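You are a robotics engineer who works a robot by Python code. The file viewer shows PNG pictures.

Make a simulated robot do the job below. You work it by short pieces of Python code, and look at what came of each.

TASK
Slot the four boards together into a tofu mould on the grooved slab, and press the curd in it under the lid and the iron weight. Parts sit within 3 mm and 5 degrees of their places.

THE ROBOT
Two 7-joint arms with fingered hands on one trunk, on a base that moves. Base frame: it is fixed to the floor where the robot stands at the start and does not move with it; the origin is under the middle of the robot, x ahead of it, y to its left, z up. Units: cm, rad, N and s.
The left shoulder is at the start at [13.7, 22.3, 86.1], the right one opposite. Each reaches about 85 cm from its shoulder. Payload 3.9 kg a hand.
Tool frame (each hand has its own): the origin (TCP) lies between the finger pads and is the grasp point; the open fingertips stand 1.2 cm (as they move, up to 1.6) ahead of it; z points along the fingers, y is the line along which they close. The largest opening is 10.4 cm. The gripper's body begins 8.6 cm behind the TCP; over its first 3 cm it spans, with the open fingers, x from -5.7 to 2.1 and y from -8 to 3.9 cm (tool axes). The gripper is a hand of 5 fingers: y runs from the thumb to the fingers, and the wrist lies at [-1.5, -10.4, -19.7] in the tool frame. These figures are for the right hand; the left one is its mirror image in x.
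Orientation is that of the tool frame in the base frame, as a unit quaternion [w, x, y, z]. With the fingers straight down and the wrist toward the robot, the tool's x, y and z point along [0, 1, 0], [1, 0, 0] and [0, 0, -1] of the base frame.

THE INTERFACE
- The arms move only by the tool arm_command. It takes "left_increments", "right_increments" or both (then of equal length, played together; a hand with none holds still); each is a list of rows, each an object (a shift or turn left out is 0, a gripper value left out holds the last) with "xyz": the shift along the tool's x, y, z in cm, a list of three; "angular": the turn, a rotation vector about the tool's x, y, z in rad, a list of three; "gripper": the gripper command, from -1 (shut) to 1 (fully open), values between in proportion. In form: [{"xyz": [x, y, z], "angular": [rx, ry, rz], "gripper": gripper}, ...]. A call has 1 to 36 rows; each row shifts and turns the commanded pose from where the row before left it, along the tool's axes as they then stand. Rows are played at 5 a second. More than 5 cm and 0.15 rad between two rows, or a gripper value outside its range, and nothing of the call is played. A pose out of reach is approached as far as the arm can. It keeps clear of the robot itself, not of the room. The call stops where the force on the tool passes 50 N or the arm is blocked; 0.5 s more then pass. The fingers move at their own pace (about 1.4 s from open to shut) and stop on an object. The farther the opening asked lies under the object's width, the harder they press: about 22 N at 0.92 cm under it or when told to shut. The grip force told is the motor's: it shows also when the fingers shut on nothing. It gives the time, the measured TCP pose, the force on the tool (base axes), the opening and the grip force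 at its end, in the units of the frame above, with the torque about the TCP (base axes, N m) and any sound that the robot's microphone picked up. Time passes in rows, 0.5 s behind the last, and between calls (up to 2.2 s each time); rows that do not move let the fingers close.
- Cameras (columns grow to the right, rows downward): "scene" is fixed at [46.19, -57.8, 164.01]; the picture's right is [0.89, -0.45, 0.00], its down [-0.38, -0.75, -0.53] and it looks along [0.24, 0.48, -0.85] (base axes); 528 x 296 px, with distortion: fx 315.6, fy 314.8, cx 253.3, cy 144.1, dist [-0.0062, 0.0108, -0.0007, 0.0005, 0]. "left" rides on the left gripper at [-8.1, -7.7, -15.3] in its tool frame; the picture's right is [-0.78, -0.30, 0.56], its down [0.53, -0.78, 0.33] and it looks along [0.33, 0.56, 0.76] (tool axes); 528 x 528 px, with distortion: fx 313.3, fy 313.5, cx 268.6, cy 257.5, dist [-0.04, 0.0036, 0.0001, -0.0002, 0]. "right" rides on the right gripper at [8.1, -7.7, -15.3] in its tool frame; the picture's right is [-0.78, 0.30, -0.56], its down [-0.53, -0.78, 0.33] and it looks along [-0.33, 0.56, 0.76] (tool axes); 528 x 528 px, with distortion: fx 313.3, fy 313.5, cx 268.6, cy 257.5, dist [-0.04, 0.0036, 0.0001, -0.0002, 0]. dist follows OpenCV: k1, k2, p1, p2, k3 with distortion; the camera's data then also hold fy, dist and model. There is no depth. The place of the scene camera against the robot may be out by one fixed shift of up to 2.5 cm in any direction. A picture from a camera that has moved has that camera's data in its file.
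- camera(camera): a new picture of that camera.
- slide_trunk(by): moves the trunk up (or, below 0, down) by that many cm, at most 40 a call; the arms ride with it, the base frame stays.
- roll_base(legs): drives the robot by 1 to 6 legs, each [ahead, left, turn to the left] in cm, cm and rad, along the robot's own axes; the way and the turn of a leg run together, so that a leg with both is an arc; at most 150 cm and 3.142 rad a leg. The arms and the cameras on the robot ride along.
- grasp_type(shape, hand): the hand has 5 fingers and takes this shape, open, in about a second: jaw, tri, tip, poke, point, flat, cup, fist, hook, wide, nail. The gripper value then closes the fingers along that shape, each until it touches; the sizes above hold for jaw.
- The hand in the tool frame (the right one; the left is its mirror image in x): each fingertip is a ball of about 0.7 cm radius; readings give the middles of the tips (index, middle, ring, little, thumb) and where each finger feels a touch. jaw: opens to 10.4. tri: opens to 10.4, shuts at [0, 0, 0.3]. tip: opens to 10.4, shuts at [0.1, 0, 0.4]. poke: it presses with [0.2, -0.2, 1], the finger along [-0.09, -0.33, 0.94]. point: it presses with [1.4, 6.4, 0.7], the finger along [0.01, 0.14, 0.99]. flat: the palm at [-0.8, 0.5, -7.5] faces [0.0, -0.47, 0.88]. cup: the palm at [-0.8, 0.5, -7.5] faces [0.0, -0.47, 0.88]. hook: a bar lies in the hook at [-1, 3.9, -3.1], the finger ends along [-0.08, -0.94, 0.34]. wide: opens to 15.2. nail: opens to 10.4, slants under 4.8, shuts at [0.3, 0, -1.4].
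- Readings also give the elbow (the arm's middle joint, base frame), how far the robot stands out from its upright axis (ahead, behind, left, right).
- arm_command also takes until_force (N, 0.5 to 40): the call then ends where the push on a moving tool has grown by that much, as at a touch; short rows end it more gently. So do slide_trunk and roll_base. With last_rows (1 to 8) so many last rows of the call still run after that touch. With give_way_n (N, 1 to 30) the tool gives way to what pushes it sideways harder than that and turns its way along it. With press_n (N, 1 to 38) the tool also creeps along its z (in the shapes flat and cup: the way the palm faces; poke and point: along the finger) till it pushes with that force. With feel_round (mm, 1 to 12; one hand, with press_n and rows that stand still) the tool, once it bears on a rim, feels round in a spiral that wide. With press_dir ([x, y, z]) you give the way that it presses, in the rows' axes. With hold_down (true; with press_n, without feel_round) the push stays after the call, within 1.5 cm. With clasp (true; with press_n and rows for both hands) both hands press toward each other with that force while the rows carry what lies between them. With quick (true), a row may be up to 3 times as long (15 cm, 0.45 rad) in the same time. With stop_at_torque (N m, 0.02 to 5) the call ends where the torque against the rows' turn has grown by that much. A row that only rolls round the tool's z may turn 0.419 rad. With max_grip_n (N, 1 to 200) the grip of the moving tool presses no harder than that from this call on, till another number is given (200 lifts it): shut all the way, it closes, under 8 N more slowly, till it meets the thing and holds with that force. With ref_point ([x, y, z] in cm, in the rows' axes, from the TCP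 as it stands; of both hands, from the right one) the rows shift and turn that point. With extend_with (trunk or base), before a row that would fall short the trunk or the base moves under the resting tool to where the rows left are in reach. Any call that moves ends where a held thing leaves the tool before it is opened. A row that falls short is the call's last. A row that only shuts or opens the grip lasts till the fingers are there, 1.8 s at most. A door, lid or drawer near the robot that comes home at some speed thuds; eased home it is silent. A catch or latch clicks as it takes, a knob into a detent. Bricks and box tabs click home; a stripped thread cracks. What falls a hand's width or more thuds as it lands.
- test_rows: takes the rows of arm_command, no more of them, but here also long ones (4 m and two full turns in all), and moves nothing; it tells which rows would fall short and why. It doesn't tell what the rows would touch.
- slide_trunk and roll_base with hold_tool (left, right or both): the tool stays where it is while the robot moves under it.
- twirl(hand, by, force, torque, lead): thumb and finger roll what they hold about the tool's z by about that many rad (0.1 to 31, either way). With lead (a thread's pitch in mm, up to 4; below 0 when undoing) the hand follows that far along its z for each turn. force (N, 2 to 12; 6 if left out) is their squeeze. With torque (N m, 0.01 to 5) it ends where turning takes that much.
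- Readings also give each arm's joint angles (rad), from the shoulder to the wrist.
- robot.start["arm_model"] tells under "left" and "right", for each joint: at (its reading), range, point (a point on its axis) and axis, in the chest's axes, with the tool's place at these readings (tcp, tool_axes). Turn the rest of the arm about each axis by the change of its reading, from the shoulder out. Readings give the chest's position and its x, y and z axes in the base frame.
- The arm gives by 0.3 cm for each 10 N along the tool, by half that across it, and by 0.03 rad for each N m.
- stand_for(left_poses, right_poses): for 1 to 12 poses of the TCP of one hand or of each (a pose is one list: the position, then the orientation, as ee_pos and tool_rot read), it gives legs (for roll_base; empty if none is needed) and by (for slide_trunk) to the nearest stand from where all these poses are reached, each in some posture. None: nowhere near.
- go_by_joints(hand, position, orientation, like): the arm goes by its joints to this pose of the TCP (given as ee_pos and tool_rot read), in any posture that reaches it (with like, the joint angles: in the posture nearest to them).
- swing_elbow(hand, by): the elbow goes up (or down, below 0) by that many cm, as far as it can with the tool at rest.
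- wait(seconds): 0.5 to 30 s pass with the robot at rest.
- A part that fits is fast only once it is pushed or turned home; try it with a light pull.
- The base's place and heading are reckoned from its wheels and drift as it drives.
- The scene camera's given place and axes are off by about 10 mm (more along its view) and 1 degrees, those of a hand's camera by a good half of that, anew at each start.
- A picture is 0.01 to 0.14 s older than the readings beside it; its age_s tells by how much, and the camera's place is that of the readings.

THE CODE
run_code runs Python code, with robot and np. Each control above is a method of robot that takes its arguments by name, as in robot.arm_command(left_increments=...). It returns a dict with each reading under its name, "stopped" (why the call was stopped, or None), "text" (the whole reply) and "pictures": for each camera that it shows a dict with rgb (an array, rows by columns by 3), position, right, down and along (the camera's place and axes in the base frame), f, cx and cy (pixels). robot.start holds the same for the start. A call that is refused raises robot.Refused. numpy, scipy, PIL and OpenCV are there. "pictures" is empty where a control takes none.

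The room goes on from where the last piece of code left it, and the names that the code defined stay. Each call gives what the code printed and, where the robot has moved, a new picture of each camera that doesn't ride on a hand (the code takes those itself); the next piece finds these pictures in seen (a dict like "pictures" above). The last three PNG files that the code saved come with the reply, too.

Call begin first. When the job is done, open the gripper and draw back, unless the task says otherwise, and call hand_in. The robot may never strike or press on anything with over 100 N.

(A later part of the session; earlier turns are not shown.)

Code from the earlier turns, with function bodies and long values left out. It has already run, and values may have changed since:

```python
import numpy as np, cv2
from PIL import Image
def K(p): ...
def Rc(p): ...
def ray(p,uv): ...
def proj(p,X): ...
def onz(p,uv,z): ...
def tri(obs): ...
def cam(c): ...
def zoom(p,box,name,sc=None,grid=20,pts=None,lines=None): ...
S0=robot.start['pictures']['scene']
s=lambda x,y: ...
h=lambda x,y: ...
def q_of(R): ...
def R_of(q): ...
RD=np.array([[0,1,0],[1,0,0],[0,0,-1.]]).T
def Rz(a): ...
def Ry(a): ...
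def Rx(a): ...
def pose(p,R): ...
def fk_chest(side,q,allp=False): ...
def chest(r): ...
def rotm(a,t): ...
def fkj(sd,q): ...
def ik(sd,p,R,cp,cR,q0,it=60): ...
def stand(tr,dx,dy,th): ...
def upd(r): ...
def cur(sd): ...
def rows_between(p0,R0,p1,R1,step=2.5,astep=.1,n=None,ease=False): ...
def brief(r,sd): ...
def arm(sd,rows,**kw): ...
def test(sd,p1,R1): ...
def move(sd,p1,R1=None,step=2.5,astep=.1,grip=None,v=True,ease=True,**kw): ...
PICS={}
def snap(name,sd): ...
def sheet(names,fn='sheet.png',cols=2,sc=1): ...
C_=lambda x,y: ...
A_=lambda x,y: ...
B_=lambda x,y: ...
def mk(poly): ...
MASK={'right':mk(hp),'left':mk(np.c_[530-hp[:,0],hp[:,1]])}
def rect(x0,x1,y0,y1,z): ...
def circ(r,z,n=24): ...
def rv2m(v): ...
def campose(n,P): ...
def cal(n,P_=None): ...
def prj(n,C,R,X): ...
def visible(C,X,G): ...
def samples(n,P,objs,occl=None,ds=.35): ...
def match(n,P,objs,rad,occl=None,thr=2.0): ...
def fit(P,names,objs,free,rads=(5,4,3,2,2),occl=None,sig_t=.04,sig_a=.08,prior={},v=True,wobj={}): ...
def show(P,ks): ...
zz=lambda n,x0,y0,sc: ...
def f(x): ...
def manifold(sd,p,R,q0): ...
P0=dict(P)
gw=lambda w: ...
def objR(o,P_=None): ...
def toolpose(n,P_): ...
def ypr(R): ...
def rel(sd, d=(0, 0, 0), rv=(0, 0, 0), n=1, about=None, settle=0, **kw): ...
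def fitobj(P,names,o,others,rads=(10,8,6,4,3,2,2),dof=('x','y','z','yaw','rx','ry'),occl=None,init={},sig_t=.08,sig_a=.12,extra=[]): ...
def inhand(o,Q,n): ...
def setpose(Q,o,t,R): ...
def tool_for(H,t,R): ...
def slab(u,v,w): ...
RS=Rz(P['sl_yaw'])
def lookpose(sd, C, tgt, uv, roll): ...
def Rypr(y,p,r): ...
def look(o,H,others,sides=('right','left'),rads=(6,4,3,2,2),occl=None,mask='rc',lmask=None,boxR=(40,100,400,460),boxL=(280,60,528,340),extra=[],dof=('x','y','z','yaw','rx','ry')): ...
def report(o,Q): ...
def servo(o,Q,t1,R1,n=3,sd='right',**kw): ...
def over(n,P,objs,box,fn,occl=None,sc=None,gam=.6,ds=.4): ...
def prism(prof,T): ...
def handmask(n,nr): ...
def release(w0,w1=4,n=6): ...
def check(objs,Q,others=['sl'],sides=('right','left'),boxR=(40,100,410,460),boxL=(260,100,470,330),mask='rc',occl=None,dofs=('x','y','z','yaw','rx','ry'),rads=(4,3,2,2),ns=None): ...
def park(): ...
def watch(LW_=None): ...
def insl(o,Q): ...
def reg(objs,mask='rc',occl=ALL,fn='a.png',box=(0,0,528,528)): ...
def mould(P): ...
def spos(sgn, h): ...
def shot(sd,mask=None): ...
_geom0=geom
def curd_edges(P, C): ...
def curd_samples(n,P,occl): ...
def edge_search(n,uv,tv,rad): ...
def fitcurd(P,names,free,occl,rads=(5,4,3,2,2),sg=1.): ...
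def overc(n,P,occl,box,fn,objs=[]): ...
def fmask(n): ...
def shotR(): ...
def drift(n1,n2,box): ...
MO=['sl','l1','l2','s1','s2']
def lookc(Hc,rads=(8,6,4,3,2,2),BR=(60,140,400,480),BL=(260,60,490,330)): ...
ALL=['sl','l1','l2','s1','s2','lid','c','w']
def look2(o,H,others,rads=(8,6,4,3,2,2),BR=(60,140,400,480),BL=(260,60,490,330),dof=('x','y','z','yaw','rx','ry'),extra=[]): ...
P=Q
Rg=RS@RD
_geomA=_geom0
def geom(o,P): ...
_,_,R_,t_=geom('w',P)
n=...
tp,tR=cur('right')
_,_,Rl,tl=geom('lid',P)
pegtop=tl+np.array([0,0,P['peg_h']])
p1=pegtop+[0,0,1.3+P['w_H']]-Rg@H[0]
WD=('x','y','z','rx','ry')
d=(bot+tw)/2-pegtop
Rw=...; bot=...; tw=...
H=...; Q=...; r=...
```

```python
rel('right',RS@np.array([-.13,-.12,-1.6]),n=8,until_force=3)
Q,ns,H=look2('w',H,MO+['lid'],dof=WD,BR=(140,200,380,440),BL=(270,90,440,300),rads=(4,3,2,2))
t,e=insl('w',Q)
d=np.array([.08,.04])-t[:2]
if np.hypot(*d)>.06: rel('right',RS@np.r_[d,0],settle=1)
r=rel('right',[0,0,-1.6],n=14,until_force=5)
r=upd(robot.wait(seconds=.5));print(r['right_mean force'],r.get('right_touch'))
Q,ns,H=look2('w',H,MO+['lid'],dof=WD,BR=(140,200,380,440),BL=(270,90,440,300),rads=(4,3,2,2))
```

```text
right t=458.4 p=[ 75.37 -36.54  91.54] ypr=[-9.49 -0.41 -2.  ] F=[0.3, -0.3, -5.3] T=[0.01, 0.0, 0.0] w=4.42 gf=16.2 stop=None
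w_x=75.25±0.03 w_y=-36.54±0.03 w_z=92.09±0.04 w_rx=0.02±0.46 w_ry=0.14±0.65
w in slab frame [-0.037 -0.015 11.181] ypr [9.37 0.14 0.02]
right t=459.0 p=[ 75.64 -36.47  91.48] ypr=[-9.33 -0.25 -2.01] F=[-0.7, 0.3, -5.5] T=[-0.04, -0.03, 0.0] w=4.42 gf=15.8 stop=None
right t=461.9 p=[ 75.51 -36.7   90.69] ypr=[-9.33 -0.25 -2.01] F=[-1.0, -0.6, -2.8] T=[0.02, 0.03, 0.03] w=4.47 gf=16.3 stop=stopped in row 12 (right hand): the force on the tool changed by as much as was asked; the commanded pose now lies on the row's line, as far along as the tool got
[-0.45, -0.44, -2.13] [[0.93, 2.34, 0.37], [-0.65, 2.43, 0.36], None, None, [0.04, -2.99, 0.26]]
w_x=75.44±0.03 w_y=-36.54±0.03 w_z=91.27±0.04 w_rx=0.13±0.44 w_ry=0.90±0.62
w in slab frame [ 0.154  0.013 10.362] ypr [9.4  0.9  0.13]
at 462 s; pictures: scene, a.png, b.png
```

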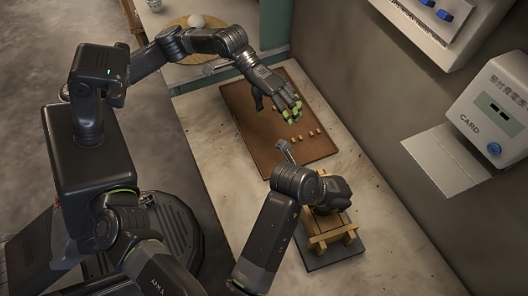

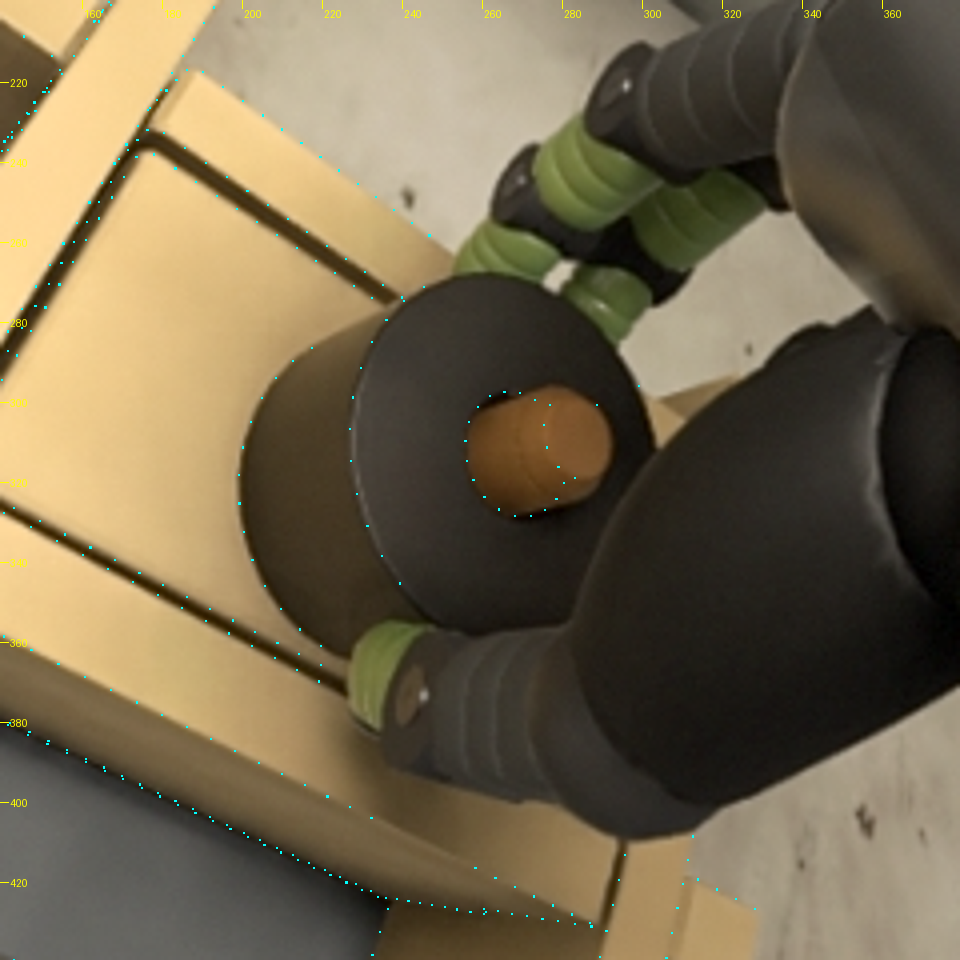

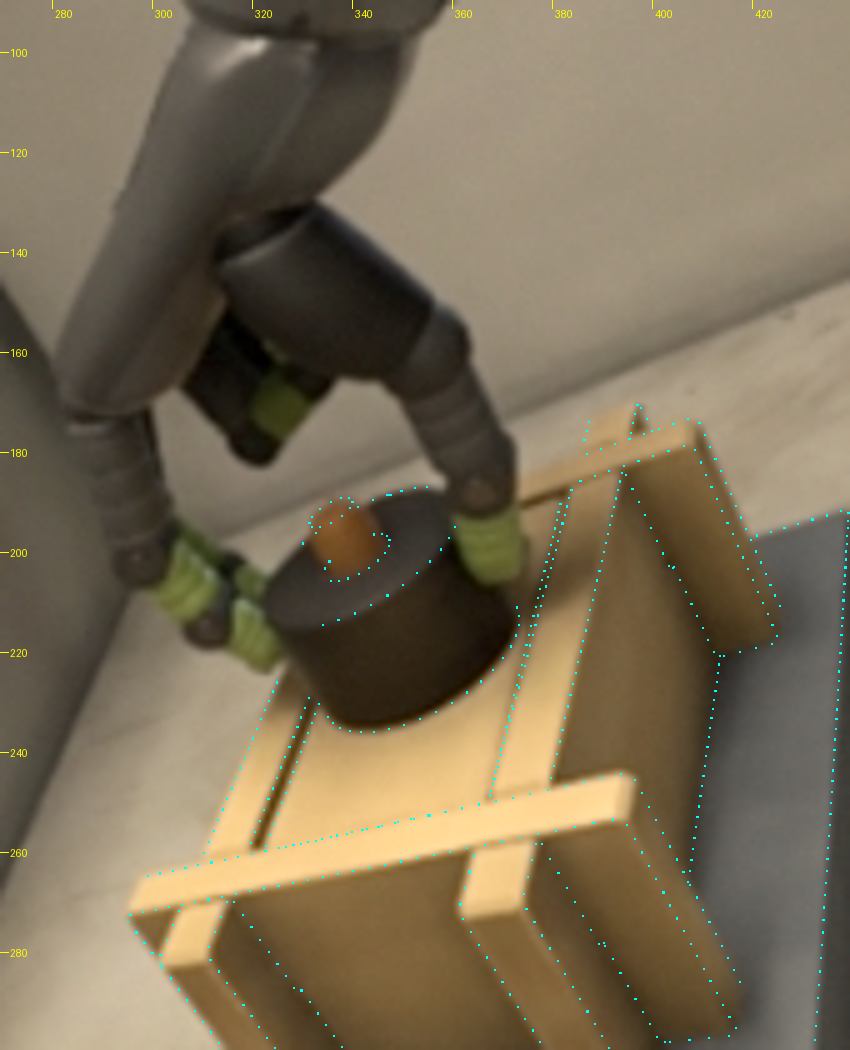

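```python
r=rel('right',[0,0,-.12],n=2,settle=3);print(r['right_mean force'])
release(5.2,7.2,6)
rel('right',[0,0,6],n=6)
move('right',[72,-43,98],Rz(15)@RD);nr=shotR();nl=shot('left');PICS[nl]['mask']=np.maximum(MASK['left'],handmask(nl,nr))
move('right',[79,-42,98],Rz(-5)@Ry(8)@RD);nr2=shotR()
move('right',[66,-42,92],Rz(10)@Ry(-30)@RD);nr3=shotR()
NS=[nr,nl,nr2,nr3]
Q['w_rx']=Q['w_ry']=0
fr=[o+'_'+k for o in MO[1:] for k in('x','y','dz','yaw','rx','ry')]+['lid_'+k for k in('x','y','z','yaw','rx','ry')]+['w_'+k for k in('x','y','z','rx','ry','H')]
Q=fit(Q,NS,MO+['lid','w'],fr,rads=(3,3,2,2),occl=ALL,sig_t=.08,sig_a=.12,v=False)
for o in MO[1:]+['lid','w']: report(o,Q)
print(Q['w_H'])
over(nr,Q,['lid','w']+MO,(30,120,290,400),'a.png',occl=ALL,gam=.8);over(nr2,Q,['lid','w']+MO,(0,200,330,528),'b.png',occl=ALL,gam=.8);zoom(PICS[nr3],(0,100,360,460),'c.png')
```

```text
right t=463.5 p=[ 75.5  -36.7   90.68] ypr=[-9.32 -0.41 -2.  ] F=[1.0, -0.2, -2.5] T=[0.01, -0.03, 0.03] w=4.48 gf=16.2 stop=None
[0.77, -0.49, -2.07]
right t=467.0 p=[ 75.57 -36.66  90.54] ypr=[-9.49 -0.41 -2.  ] F=[-0.2, -0.1, 0.4] T=[0.03, -0.01, 0.02] w=7.2 gf=0.1 stop=None None
right t=468.7 p=[ 75.6  -36.48  96.5 ] ypr=[-9.32 -0.41 -2.  ] F=[-1.2, 0.4, -0.2] T=[-0.02, 0.02, 0.0] w=7.2 gf=0.0 stop=None
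right t=470.8 p=[ 71.93 -43.04  98.09] ypr=[14.79 -0.19 -0.43] F=[-0.5, 0.2, -0.3] T=[-0.01, 0.0, 0.0] w=7.2 gf=0.0 stop=None err [ 0.07  0.04 -0.09]
right t=472.6 p=[ 79.05 -41.98  97.96] ypr=[-5.03  8.54  0.19] F=[-0.4, 0.2, -0.2] T=[0.04, 0.02, 0.01] w=7.2 gf=0.0 stop=None err [-0.05 -0.02  0.04]
right t=475.2 p=[ 65.84 -42.01  91.95] ypr=[  9.89 -30.17  -0.23] F=[-0.9, 0.2, 0.3] T=[0.02, 0.02, 0.0] w=7.2 gf=0.0 stop=None err [0.16 0.01 0.05]
l1 in slab frame [ 4.025  0.085 -0.69 ] ypr [-0.02 -0.53 -0.01]
l2 in slab frame [-3.84   0.022 -0.697] ypr [-0.02 -0.01 -0.09]
s1 in slab frame [ 0.091 -7.197  0.086] ypr [90.4   0.08 -0.  ]
s2 in slab frame [0.079 7.344 0.09 ] ypr [90.48 -0.08  0.16]
lid in slab frame [0.084 0.052 6.735] ypr [ 0.5  -0.49 -0.19]
w in slab frame [ 0.088  0.014 10.415] ypr [ 9.4  -0.12 -0.23]
3.4870001632533607
at 475 s; pictures: scene, a.png, b.png, c.png
```

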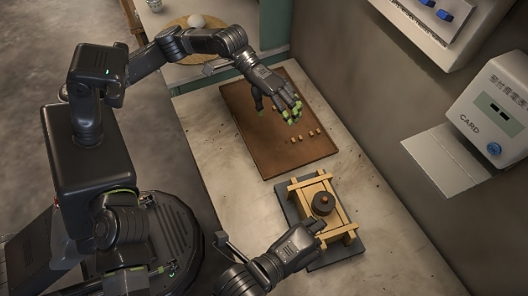

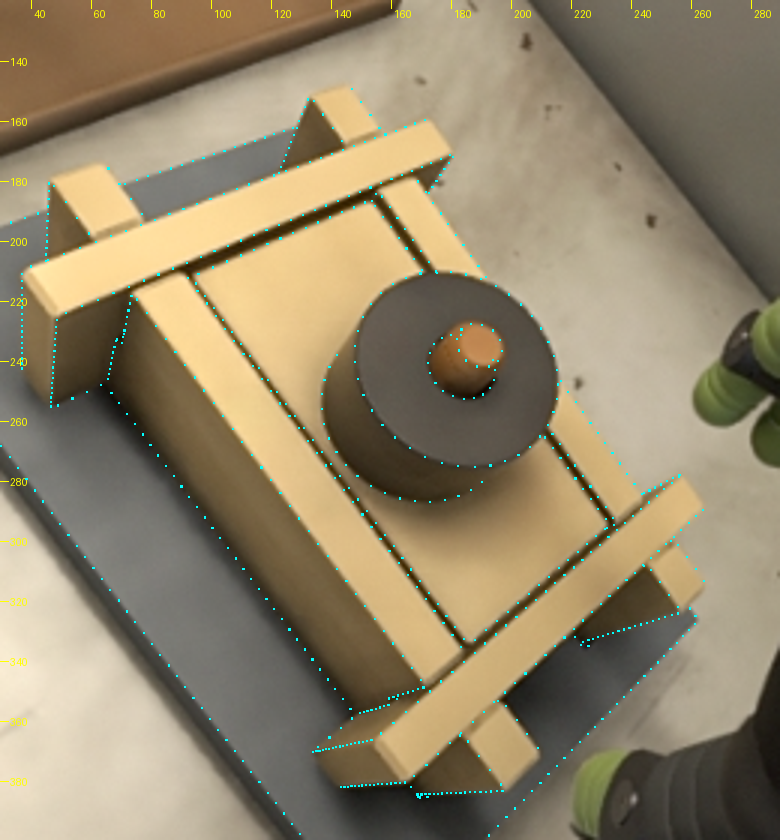

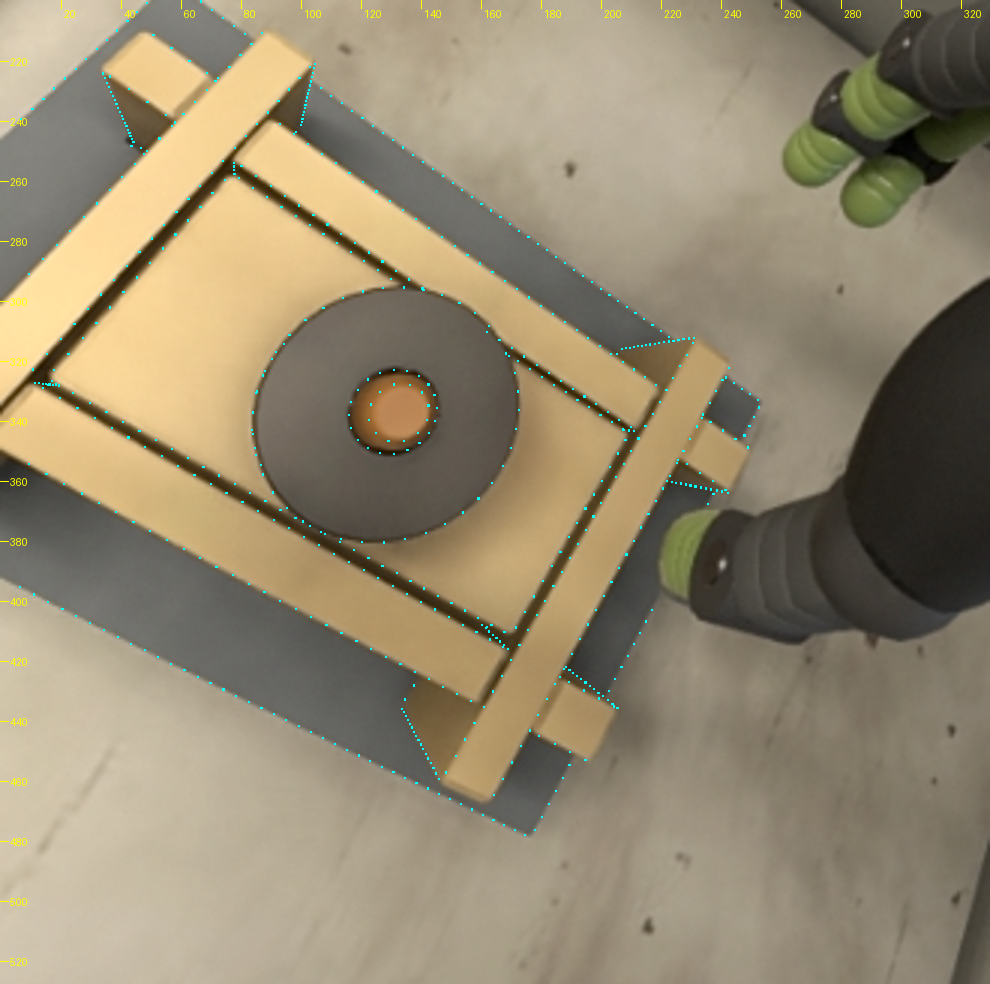

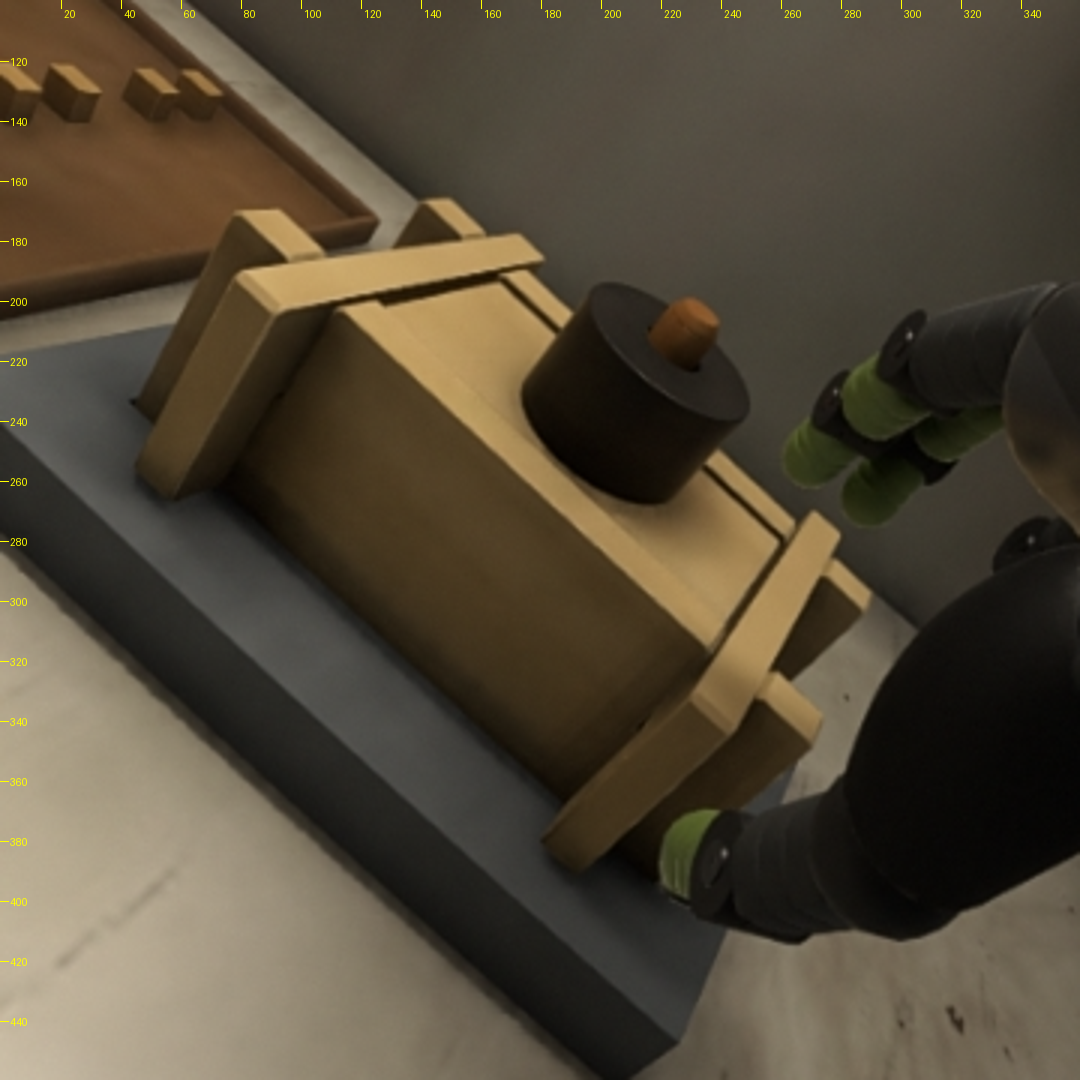

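```python
P=Q
# weight on the tray, with the lid and boards as height reference
Pt=dict(P0);Pt.update({k:P[k] for k in('w_H','peg_h','peg_r')});Pt['w_yaw']=0;Pt['lid_T']=1.2
vs=['L2','L3','L4','L5','R6','R7','R8','R13','R22','R23','R24']
Pt=fit(Pt,vs,['w','lid','l1','s1'],['w_x','w_y','w_z','w_R','w_r','w_H','lid_z','lid_T','lid_W','lid_L','peg_h'],rads=(3,2,2),occl=ALL,sig_t=0,v=False);show(Pt,['tz','w_z','w_R','w_r','w_H','lid_z','lid_T','lid_W','peg_h'])
print('tray: peg top - weight top',Pt['lid_z']+Pt['peg_h']-Pt['w_z'])
Q2=fit(P,NS,['w','lid']+MO,['w_x','w_y','w_z','w_R','w_r','w_H','lid_z','lid_W','lid_L','peg_h'],rads=(3,2,2),occl=ALL,sig_t=.08,sig_a=.12,v=False);show(Q2,['sl_z','w_z','w_R','w_r','w_H','lid_z','lid_W','peg_h'])
move('right',[66,-38,90.5],Rz(15)@Ry(-50)@RD);n4=shotR()
over(n4,Q2,['w'],(0,60,360,460),'b.png',occl=ALL,gam=.5,ds=1)
uv=prj(n4,*campose(n4,Q2),slab(0,0,8));u,v=int(uv[0]),int(uv[1]);print(u,v)
over(n4,Q2,['sl'],(max(u-60,0),v-60,u+60,v+60),'a.png',occl=ALL,gam=.45)
```

```text
tz=78.58 w_z=82.11±0.02 w_R=2.77±0.01 w_r=0.91±0.01 w_H=3.56±0.07 lid_z=79.86±0.01 lid_T=1.25±0.03 lid_W=5.95±0.01 peg_h=5.08±0.04
tray: peg top - weight top 2.8365886171907704
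sl_z=80.91 w_z=91.32±0.02 w_R=2.79±0.01 w_r=0.97±0.01 w_H=3.47±0.03 lid_z=87.63±0.02 lid_W=5.97±0.02 peg_h=5.12±0.04
right t=477.5 p=[ 66.15 -38.1   90.49] ypr=[ 14.94 -49.9   -0.14] F=[-0.5, 0.5, -1.0] T=[0.0, 0.0, 0.0] w=7.2 gf=0.0 stop=None err [-0.15  0.1   0.01]
237 287
at 477 s; pictures: scene, b.png, a.png
```

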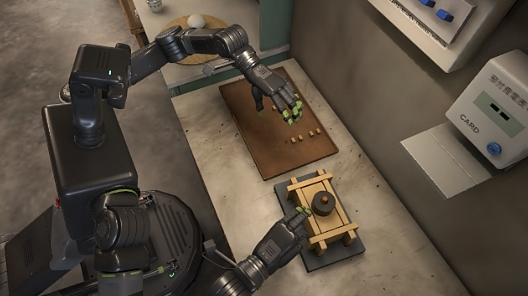

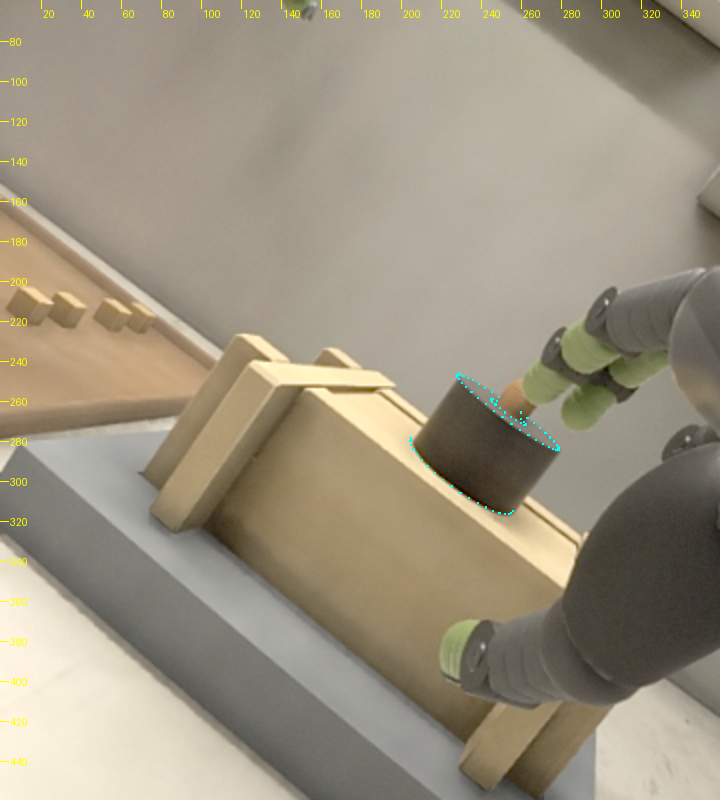

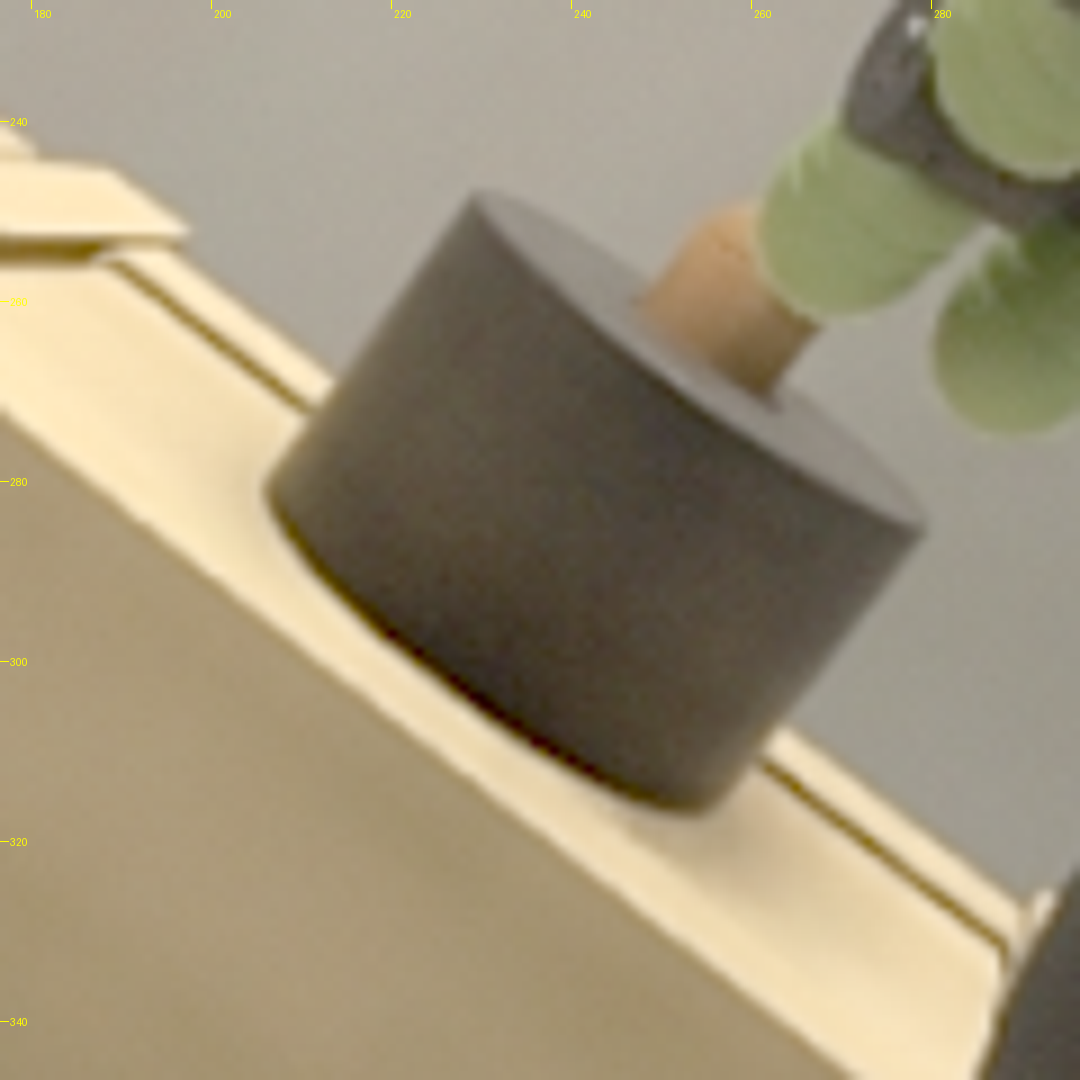

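```python
move('right',[62,-40,98],Rz(10)@Ry(-25)@RD,v=False)
r=upd(robot.grasp_type(shape='jaw',hand='right'))
move('right',[61,-40,102],Rz(10)@Ry(-10)@RD,grip=1)
r=upd(robot.wait(seconds=10))
nr=shot('right');nl=shot('left');PICS[nl]['mask']=np.maximum(MASK['left'],handmask(nl,nr))
fr=[o+'_'+k for o in MO[1:] for k in('x','y','dz','yaw','rx','ry')]+['lid_'+k for k in('x','y','z','yaw')]+['w_'+k for k in('x','y','z','rx','ry')]
Q=fit(P,[nr,nl,n4],MO+['lid','w'],fr,rads=(3,2,2),occl=ALL,sig_t=.08,sig_a=.12,v=False)
for o in MO[1:]+['lid','w']: report(o,Q)
park()
r=upd(robot.wait(seconds=1));print(brief(r,'right'));print(brief(r,'left'))
zoom(PICS[nr],(40,100,320,380),'a.png');zoom(PICS[nl],(270,120,470,340),'b.png')
S=cam('scene');Image.fromarray(np.vstack([S0['rgb'],S['rgb']])).resize((1056,1184),Image.BICUBIC).save('c.png')
```

```text
right t=482.2 p=[ 60.94 -40.07 102.14] ypr=[ 10.33 -10.03   0.15] F=[1.7, 0.6, -0.7] T=[-0.01, 0.0, 0.0] w=9.79 gf=0.0 stop=None err [ 0.06  0.07 -0.14]
l1 in slab frame [ 4.054  0.087 -0.678] ypr [ 0.12 -0.73 -0.03]
l2 in slab frame [-3.832  0.033 -0.71 ] ypr [ 0.03 -0.03 -0.01]
s1 in slab frame [ 0.134 -7.163  0.138] ypr [90.73 -0.1  -0.44]
s2 in slab frame [0.09  7.338 0.101] ypr [90.49 -0.    0.08]
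lid in slab frame [0.017 0.057 6.761] ypr [ 0.4  -0.49 -0.19]
w in slab frame [ 0.122 -0.001 10.399] ypr [ 9.4  -0.39 -0.08]
left t=497.8 p=[ 58.03  27.94 104.9 ] ypr=[-35.08  -0.15  -0.21] F=[0.0, 0.1, 0.7] T=[0.01, -0.01, 0.01] w=10.37 gf=0.2 stop=None err [-0.03  0.06  0.1 ]
right t=498.8 p=[ 61.09 -39.95 102.18] ypr=[ 10.33 -10.03   0.15] F=[0.4, -0.2, -1.0] T=[-0.03, -0.02, 0.0] w=9.79 gf=0.0 stop=None
left t=498.8 p=[ 58.03  27.94 104.9 ] ypr=[-35.08  -0.31  -0.16] F=[-0.7, 0.1, -0.3] T=[0.0, 0.01, 0.02] w=10.37 gf=0.1 stop=None
at 499 s; pictures: scene, a.png, b.png, c.png
```

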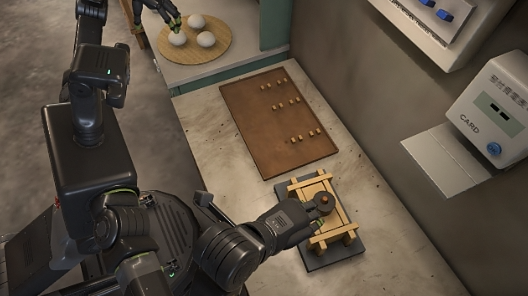

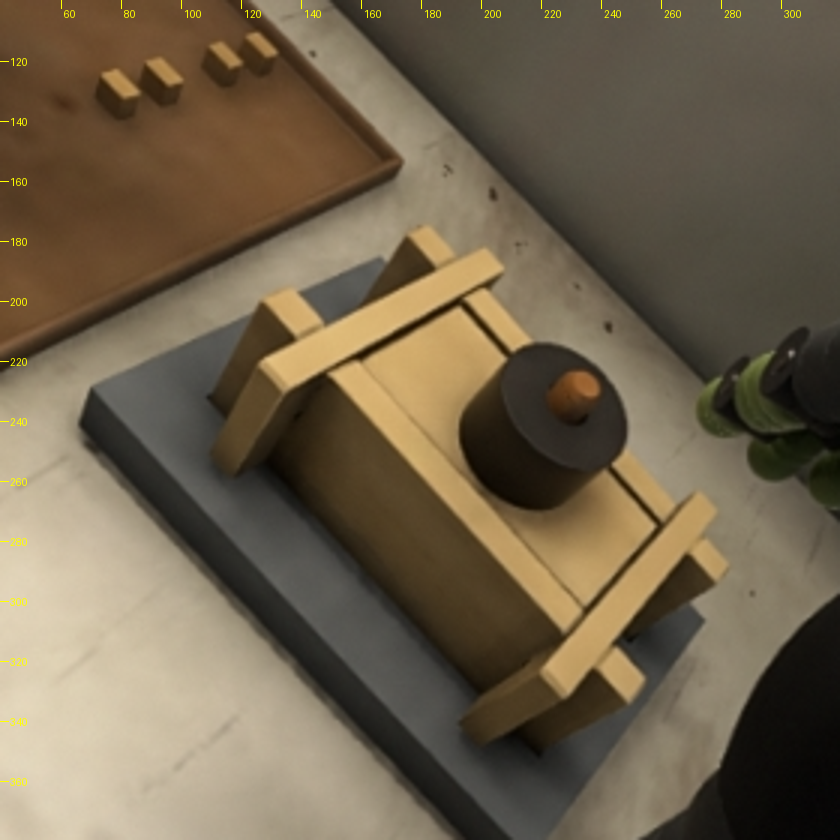

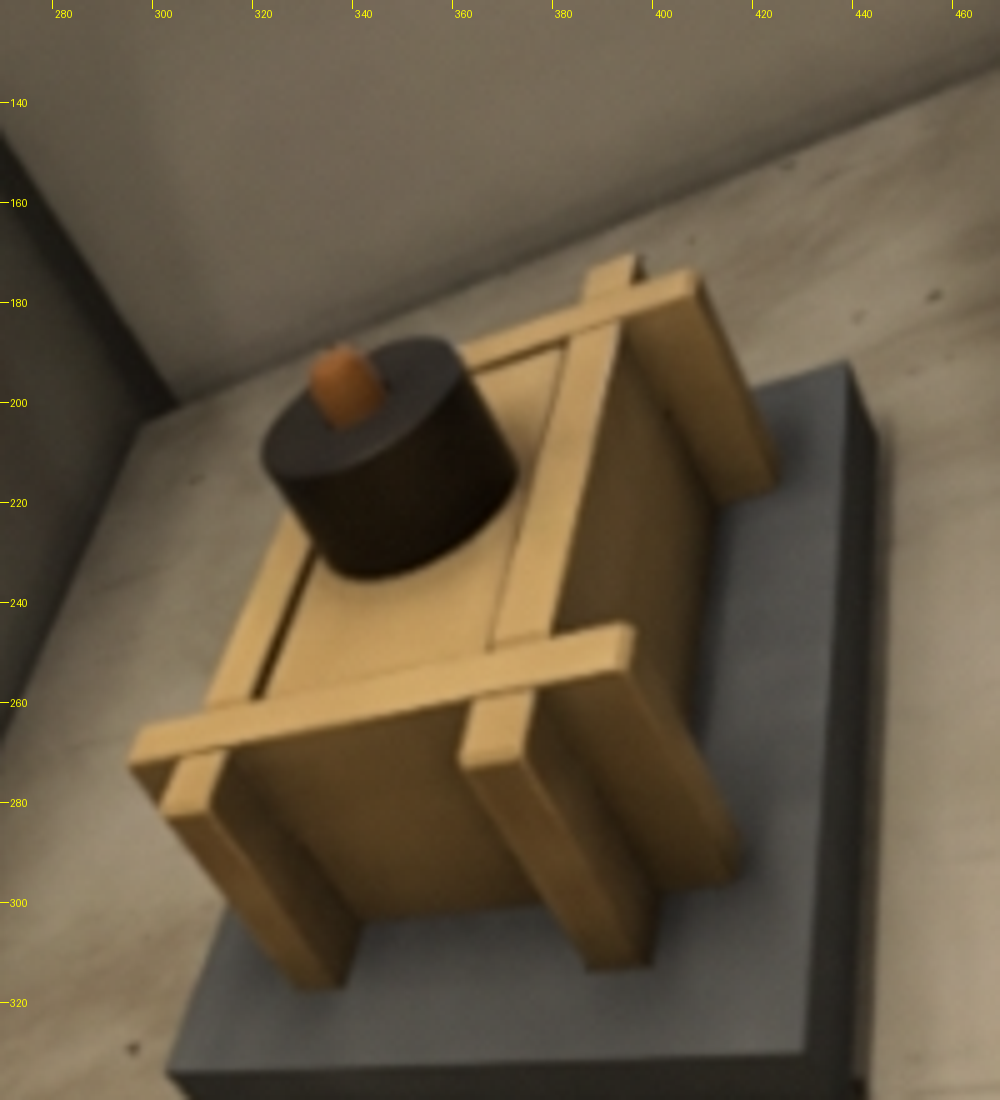

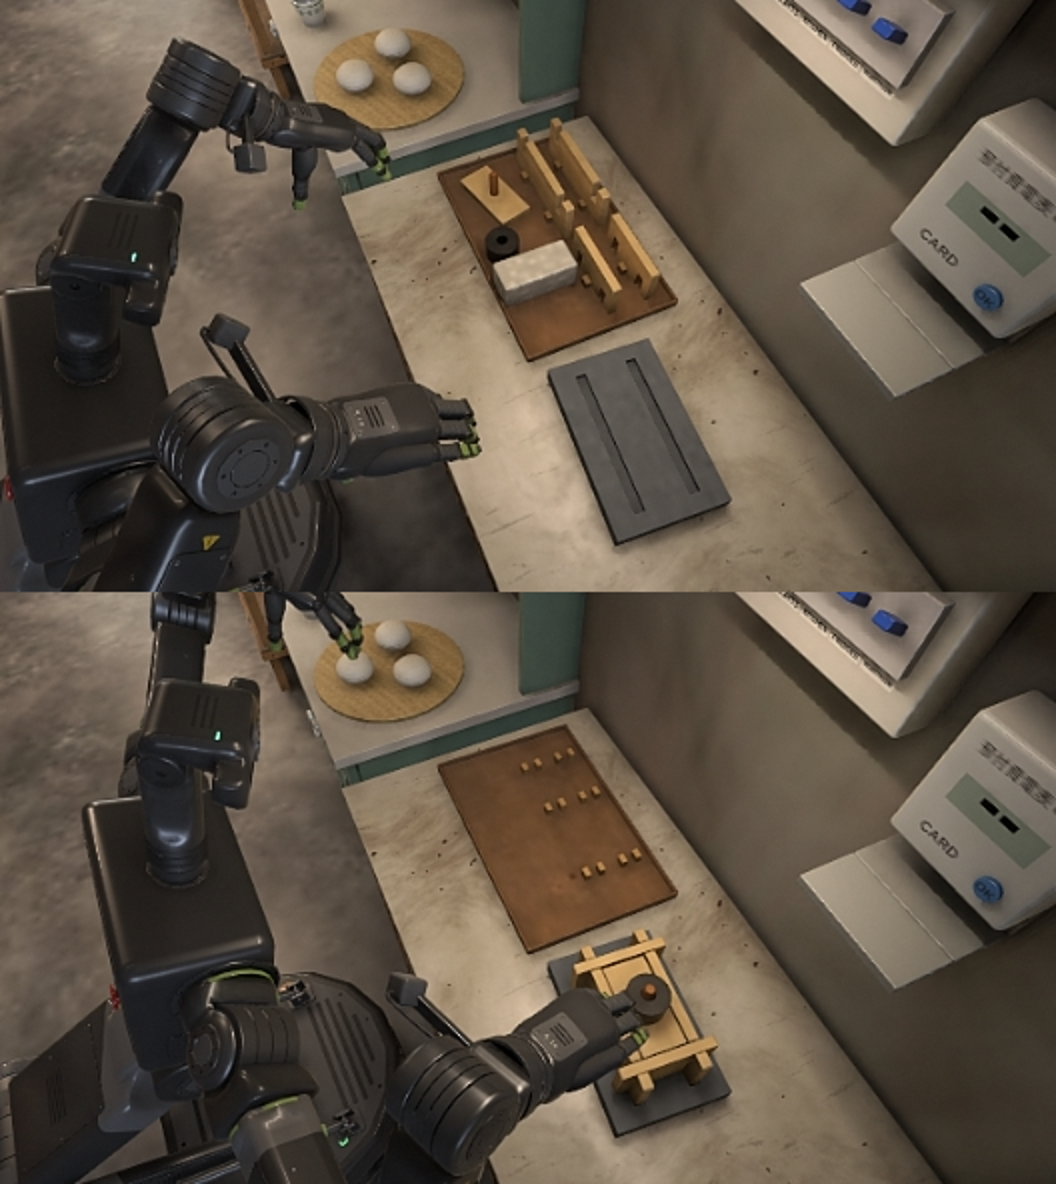

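```python
t=test('right',[55,-40,106],Rz(10)@Ry(-12)@RD);print(t)
if t.startswith('every'): move('right',[55,-40,106],Rz(10)@Ry(-12)@RD)
r=upd(robot.wait(seconds=1));print(brief(r,'right'))
```

```text
every row is in reach
right fingertips at the last pose, as now bent (base frame): [[60.7, -38.5, 106.8], [61.0, -40.2, 106.7], [61.3, -41.7, 107.1], [60.8, -43.4, 108.9], [49.3, -41.1, 104.5]]
right t=500.4 p=[ 54.96 -40.15 105.85] ypr=[  9.64 -11.71  -0.17] F=[-1.0, -0.9, -0.9] T=[0.0, -0.01, -0.06] w=9.79 gf=0.0 stop=None err [0.04 0.15 0.15]
right t=501.4 p=[ 54.96 -40.11 105.89] ypr=[  9.64 -11.71  -0.17] F=[0.4, -0.7, 0.4] T=[0.0, -0.03, 0.01] w=9.79 gf=0.1 stop=None
at 501 s; pictures: scene
```

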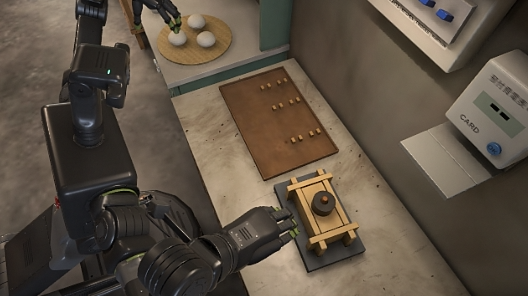

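Request:
hand_in()

```text
Handed in.
```

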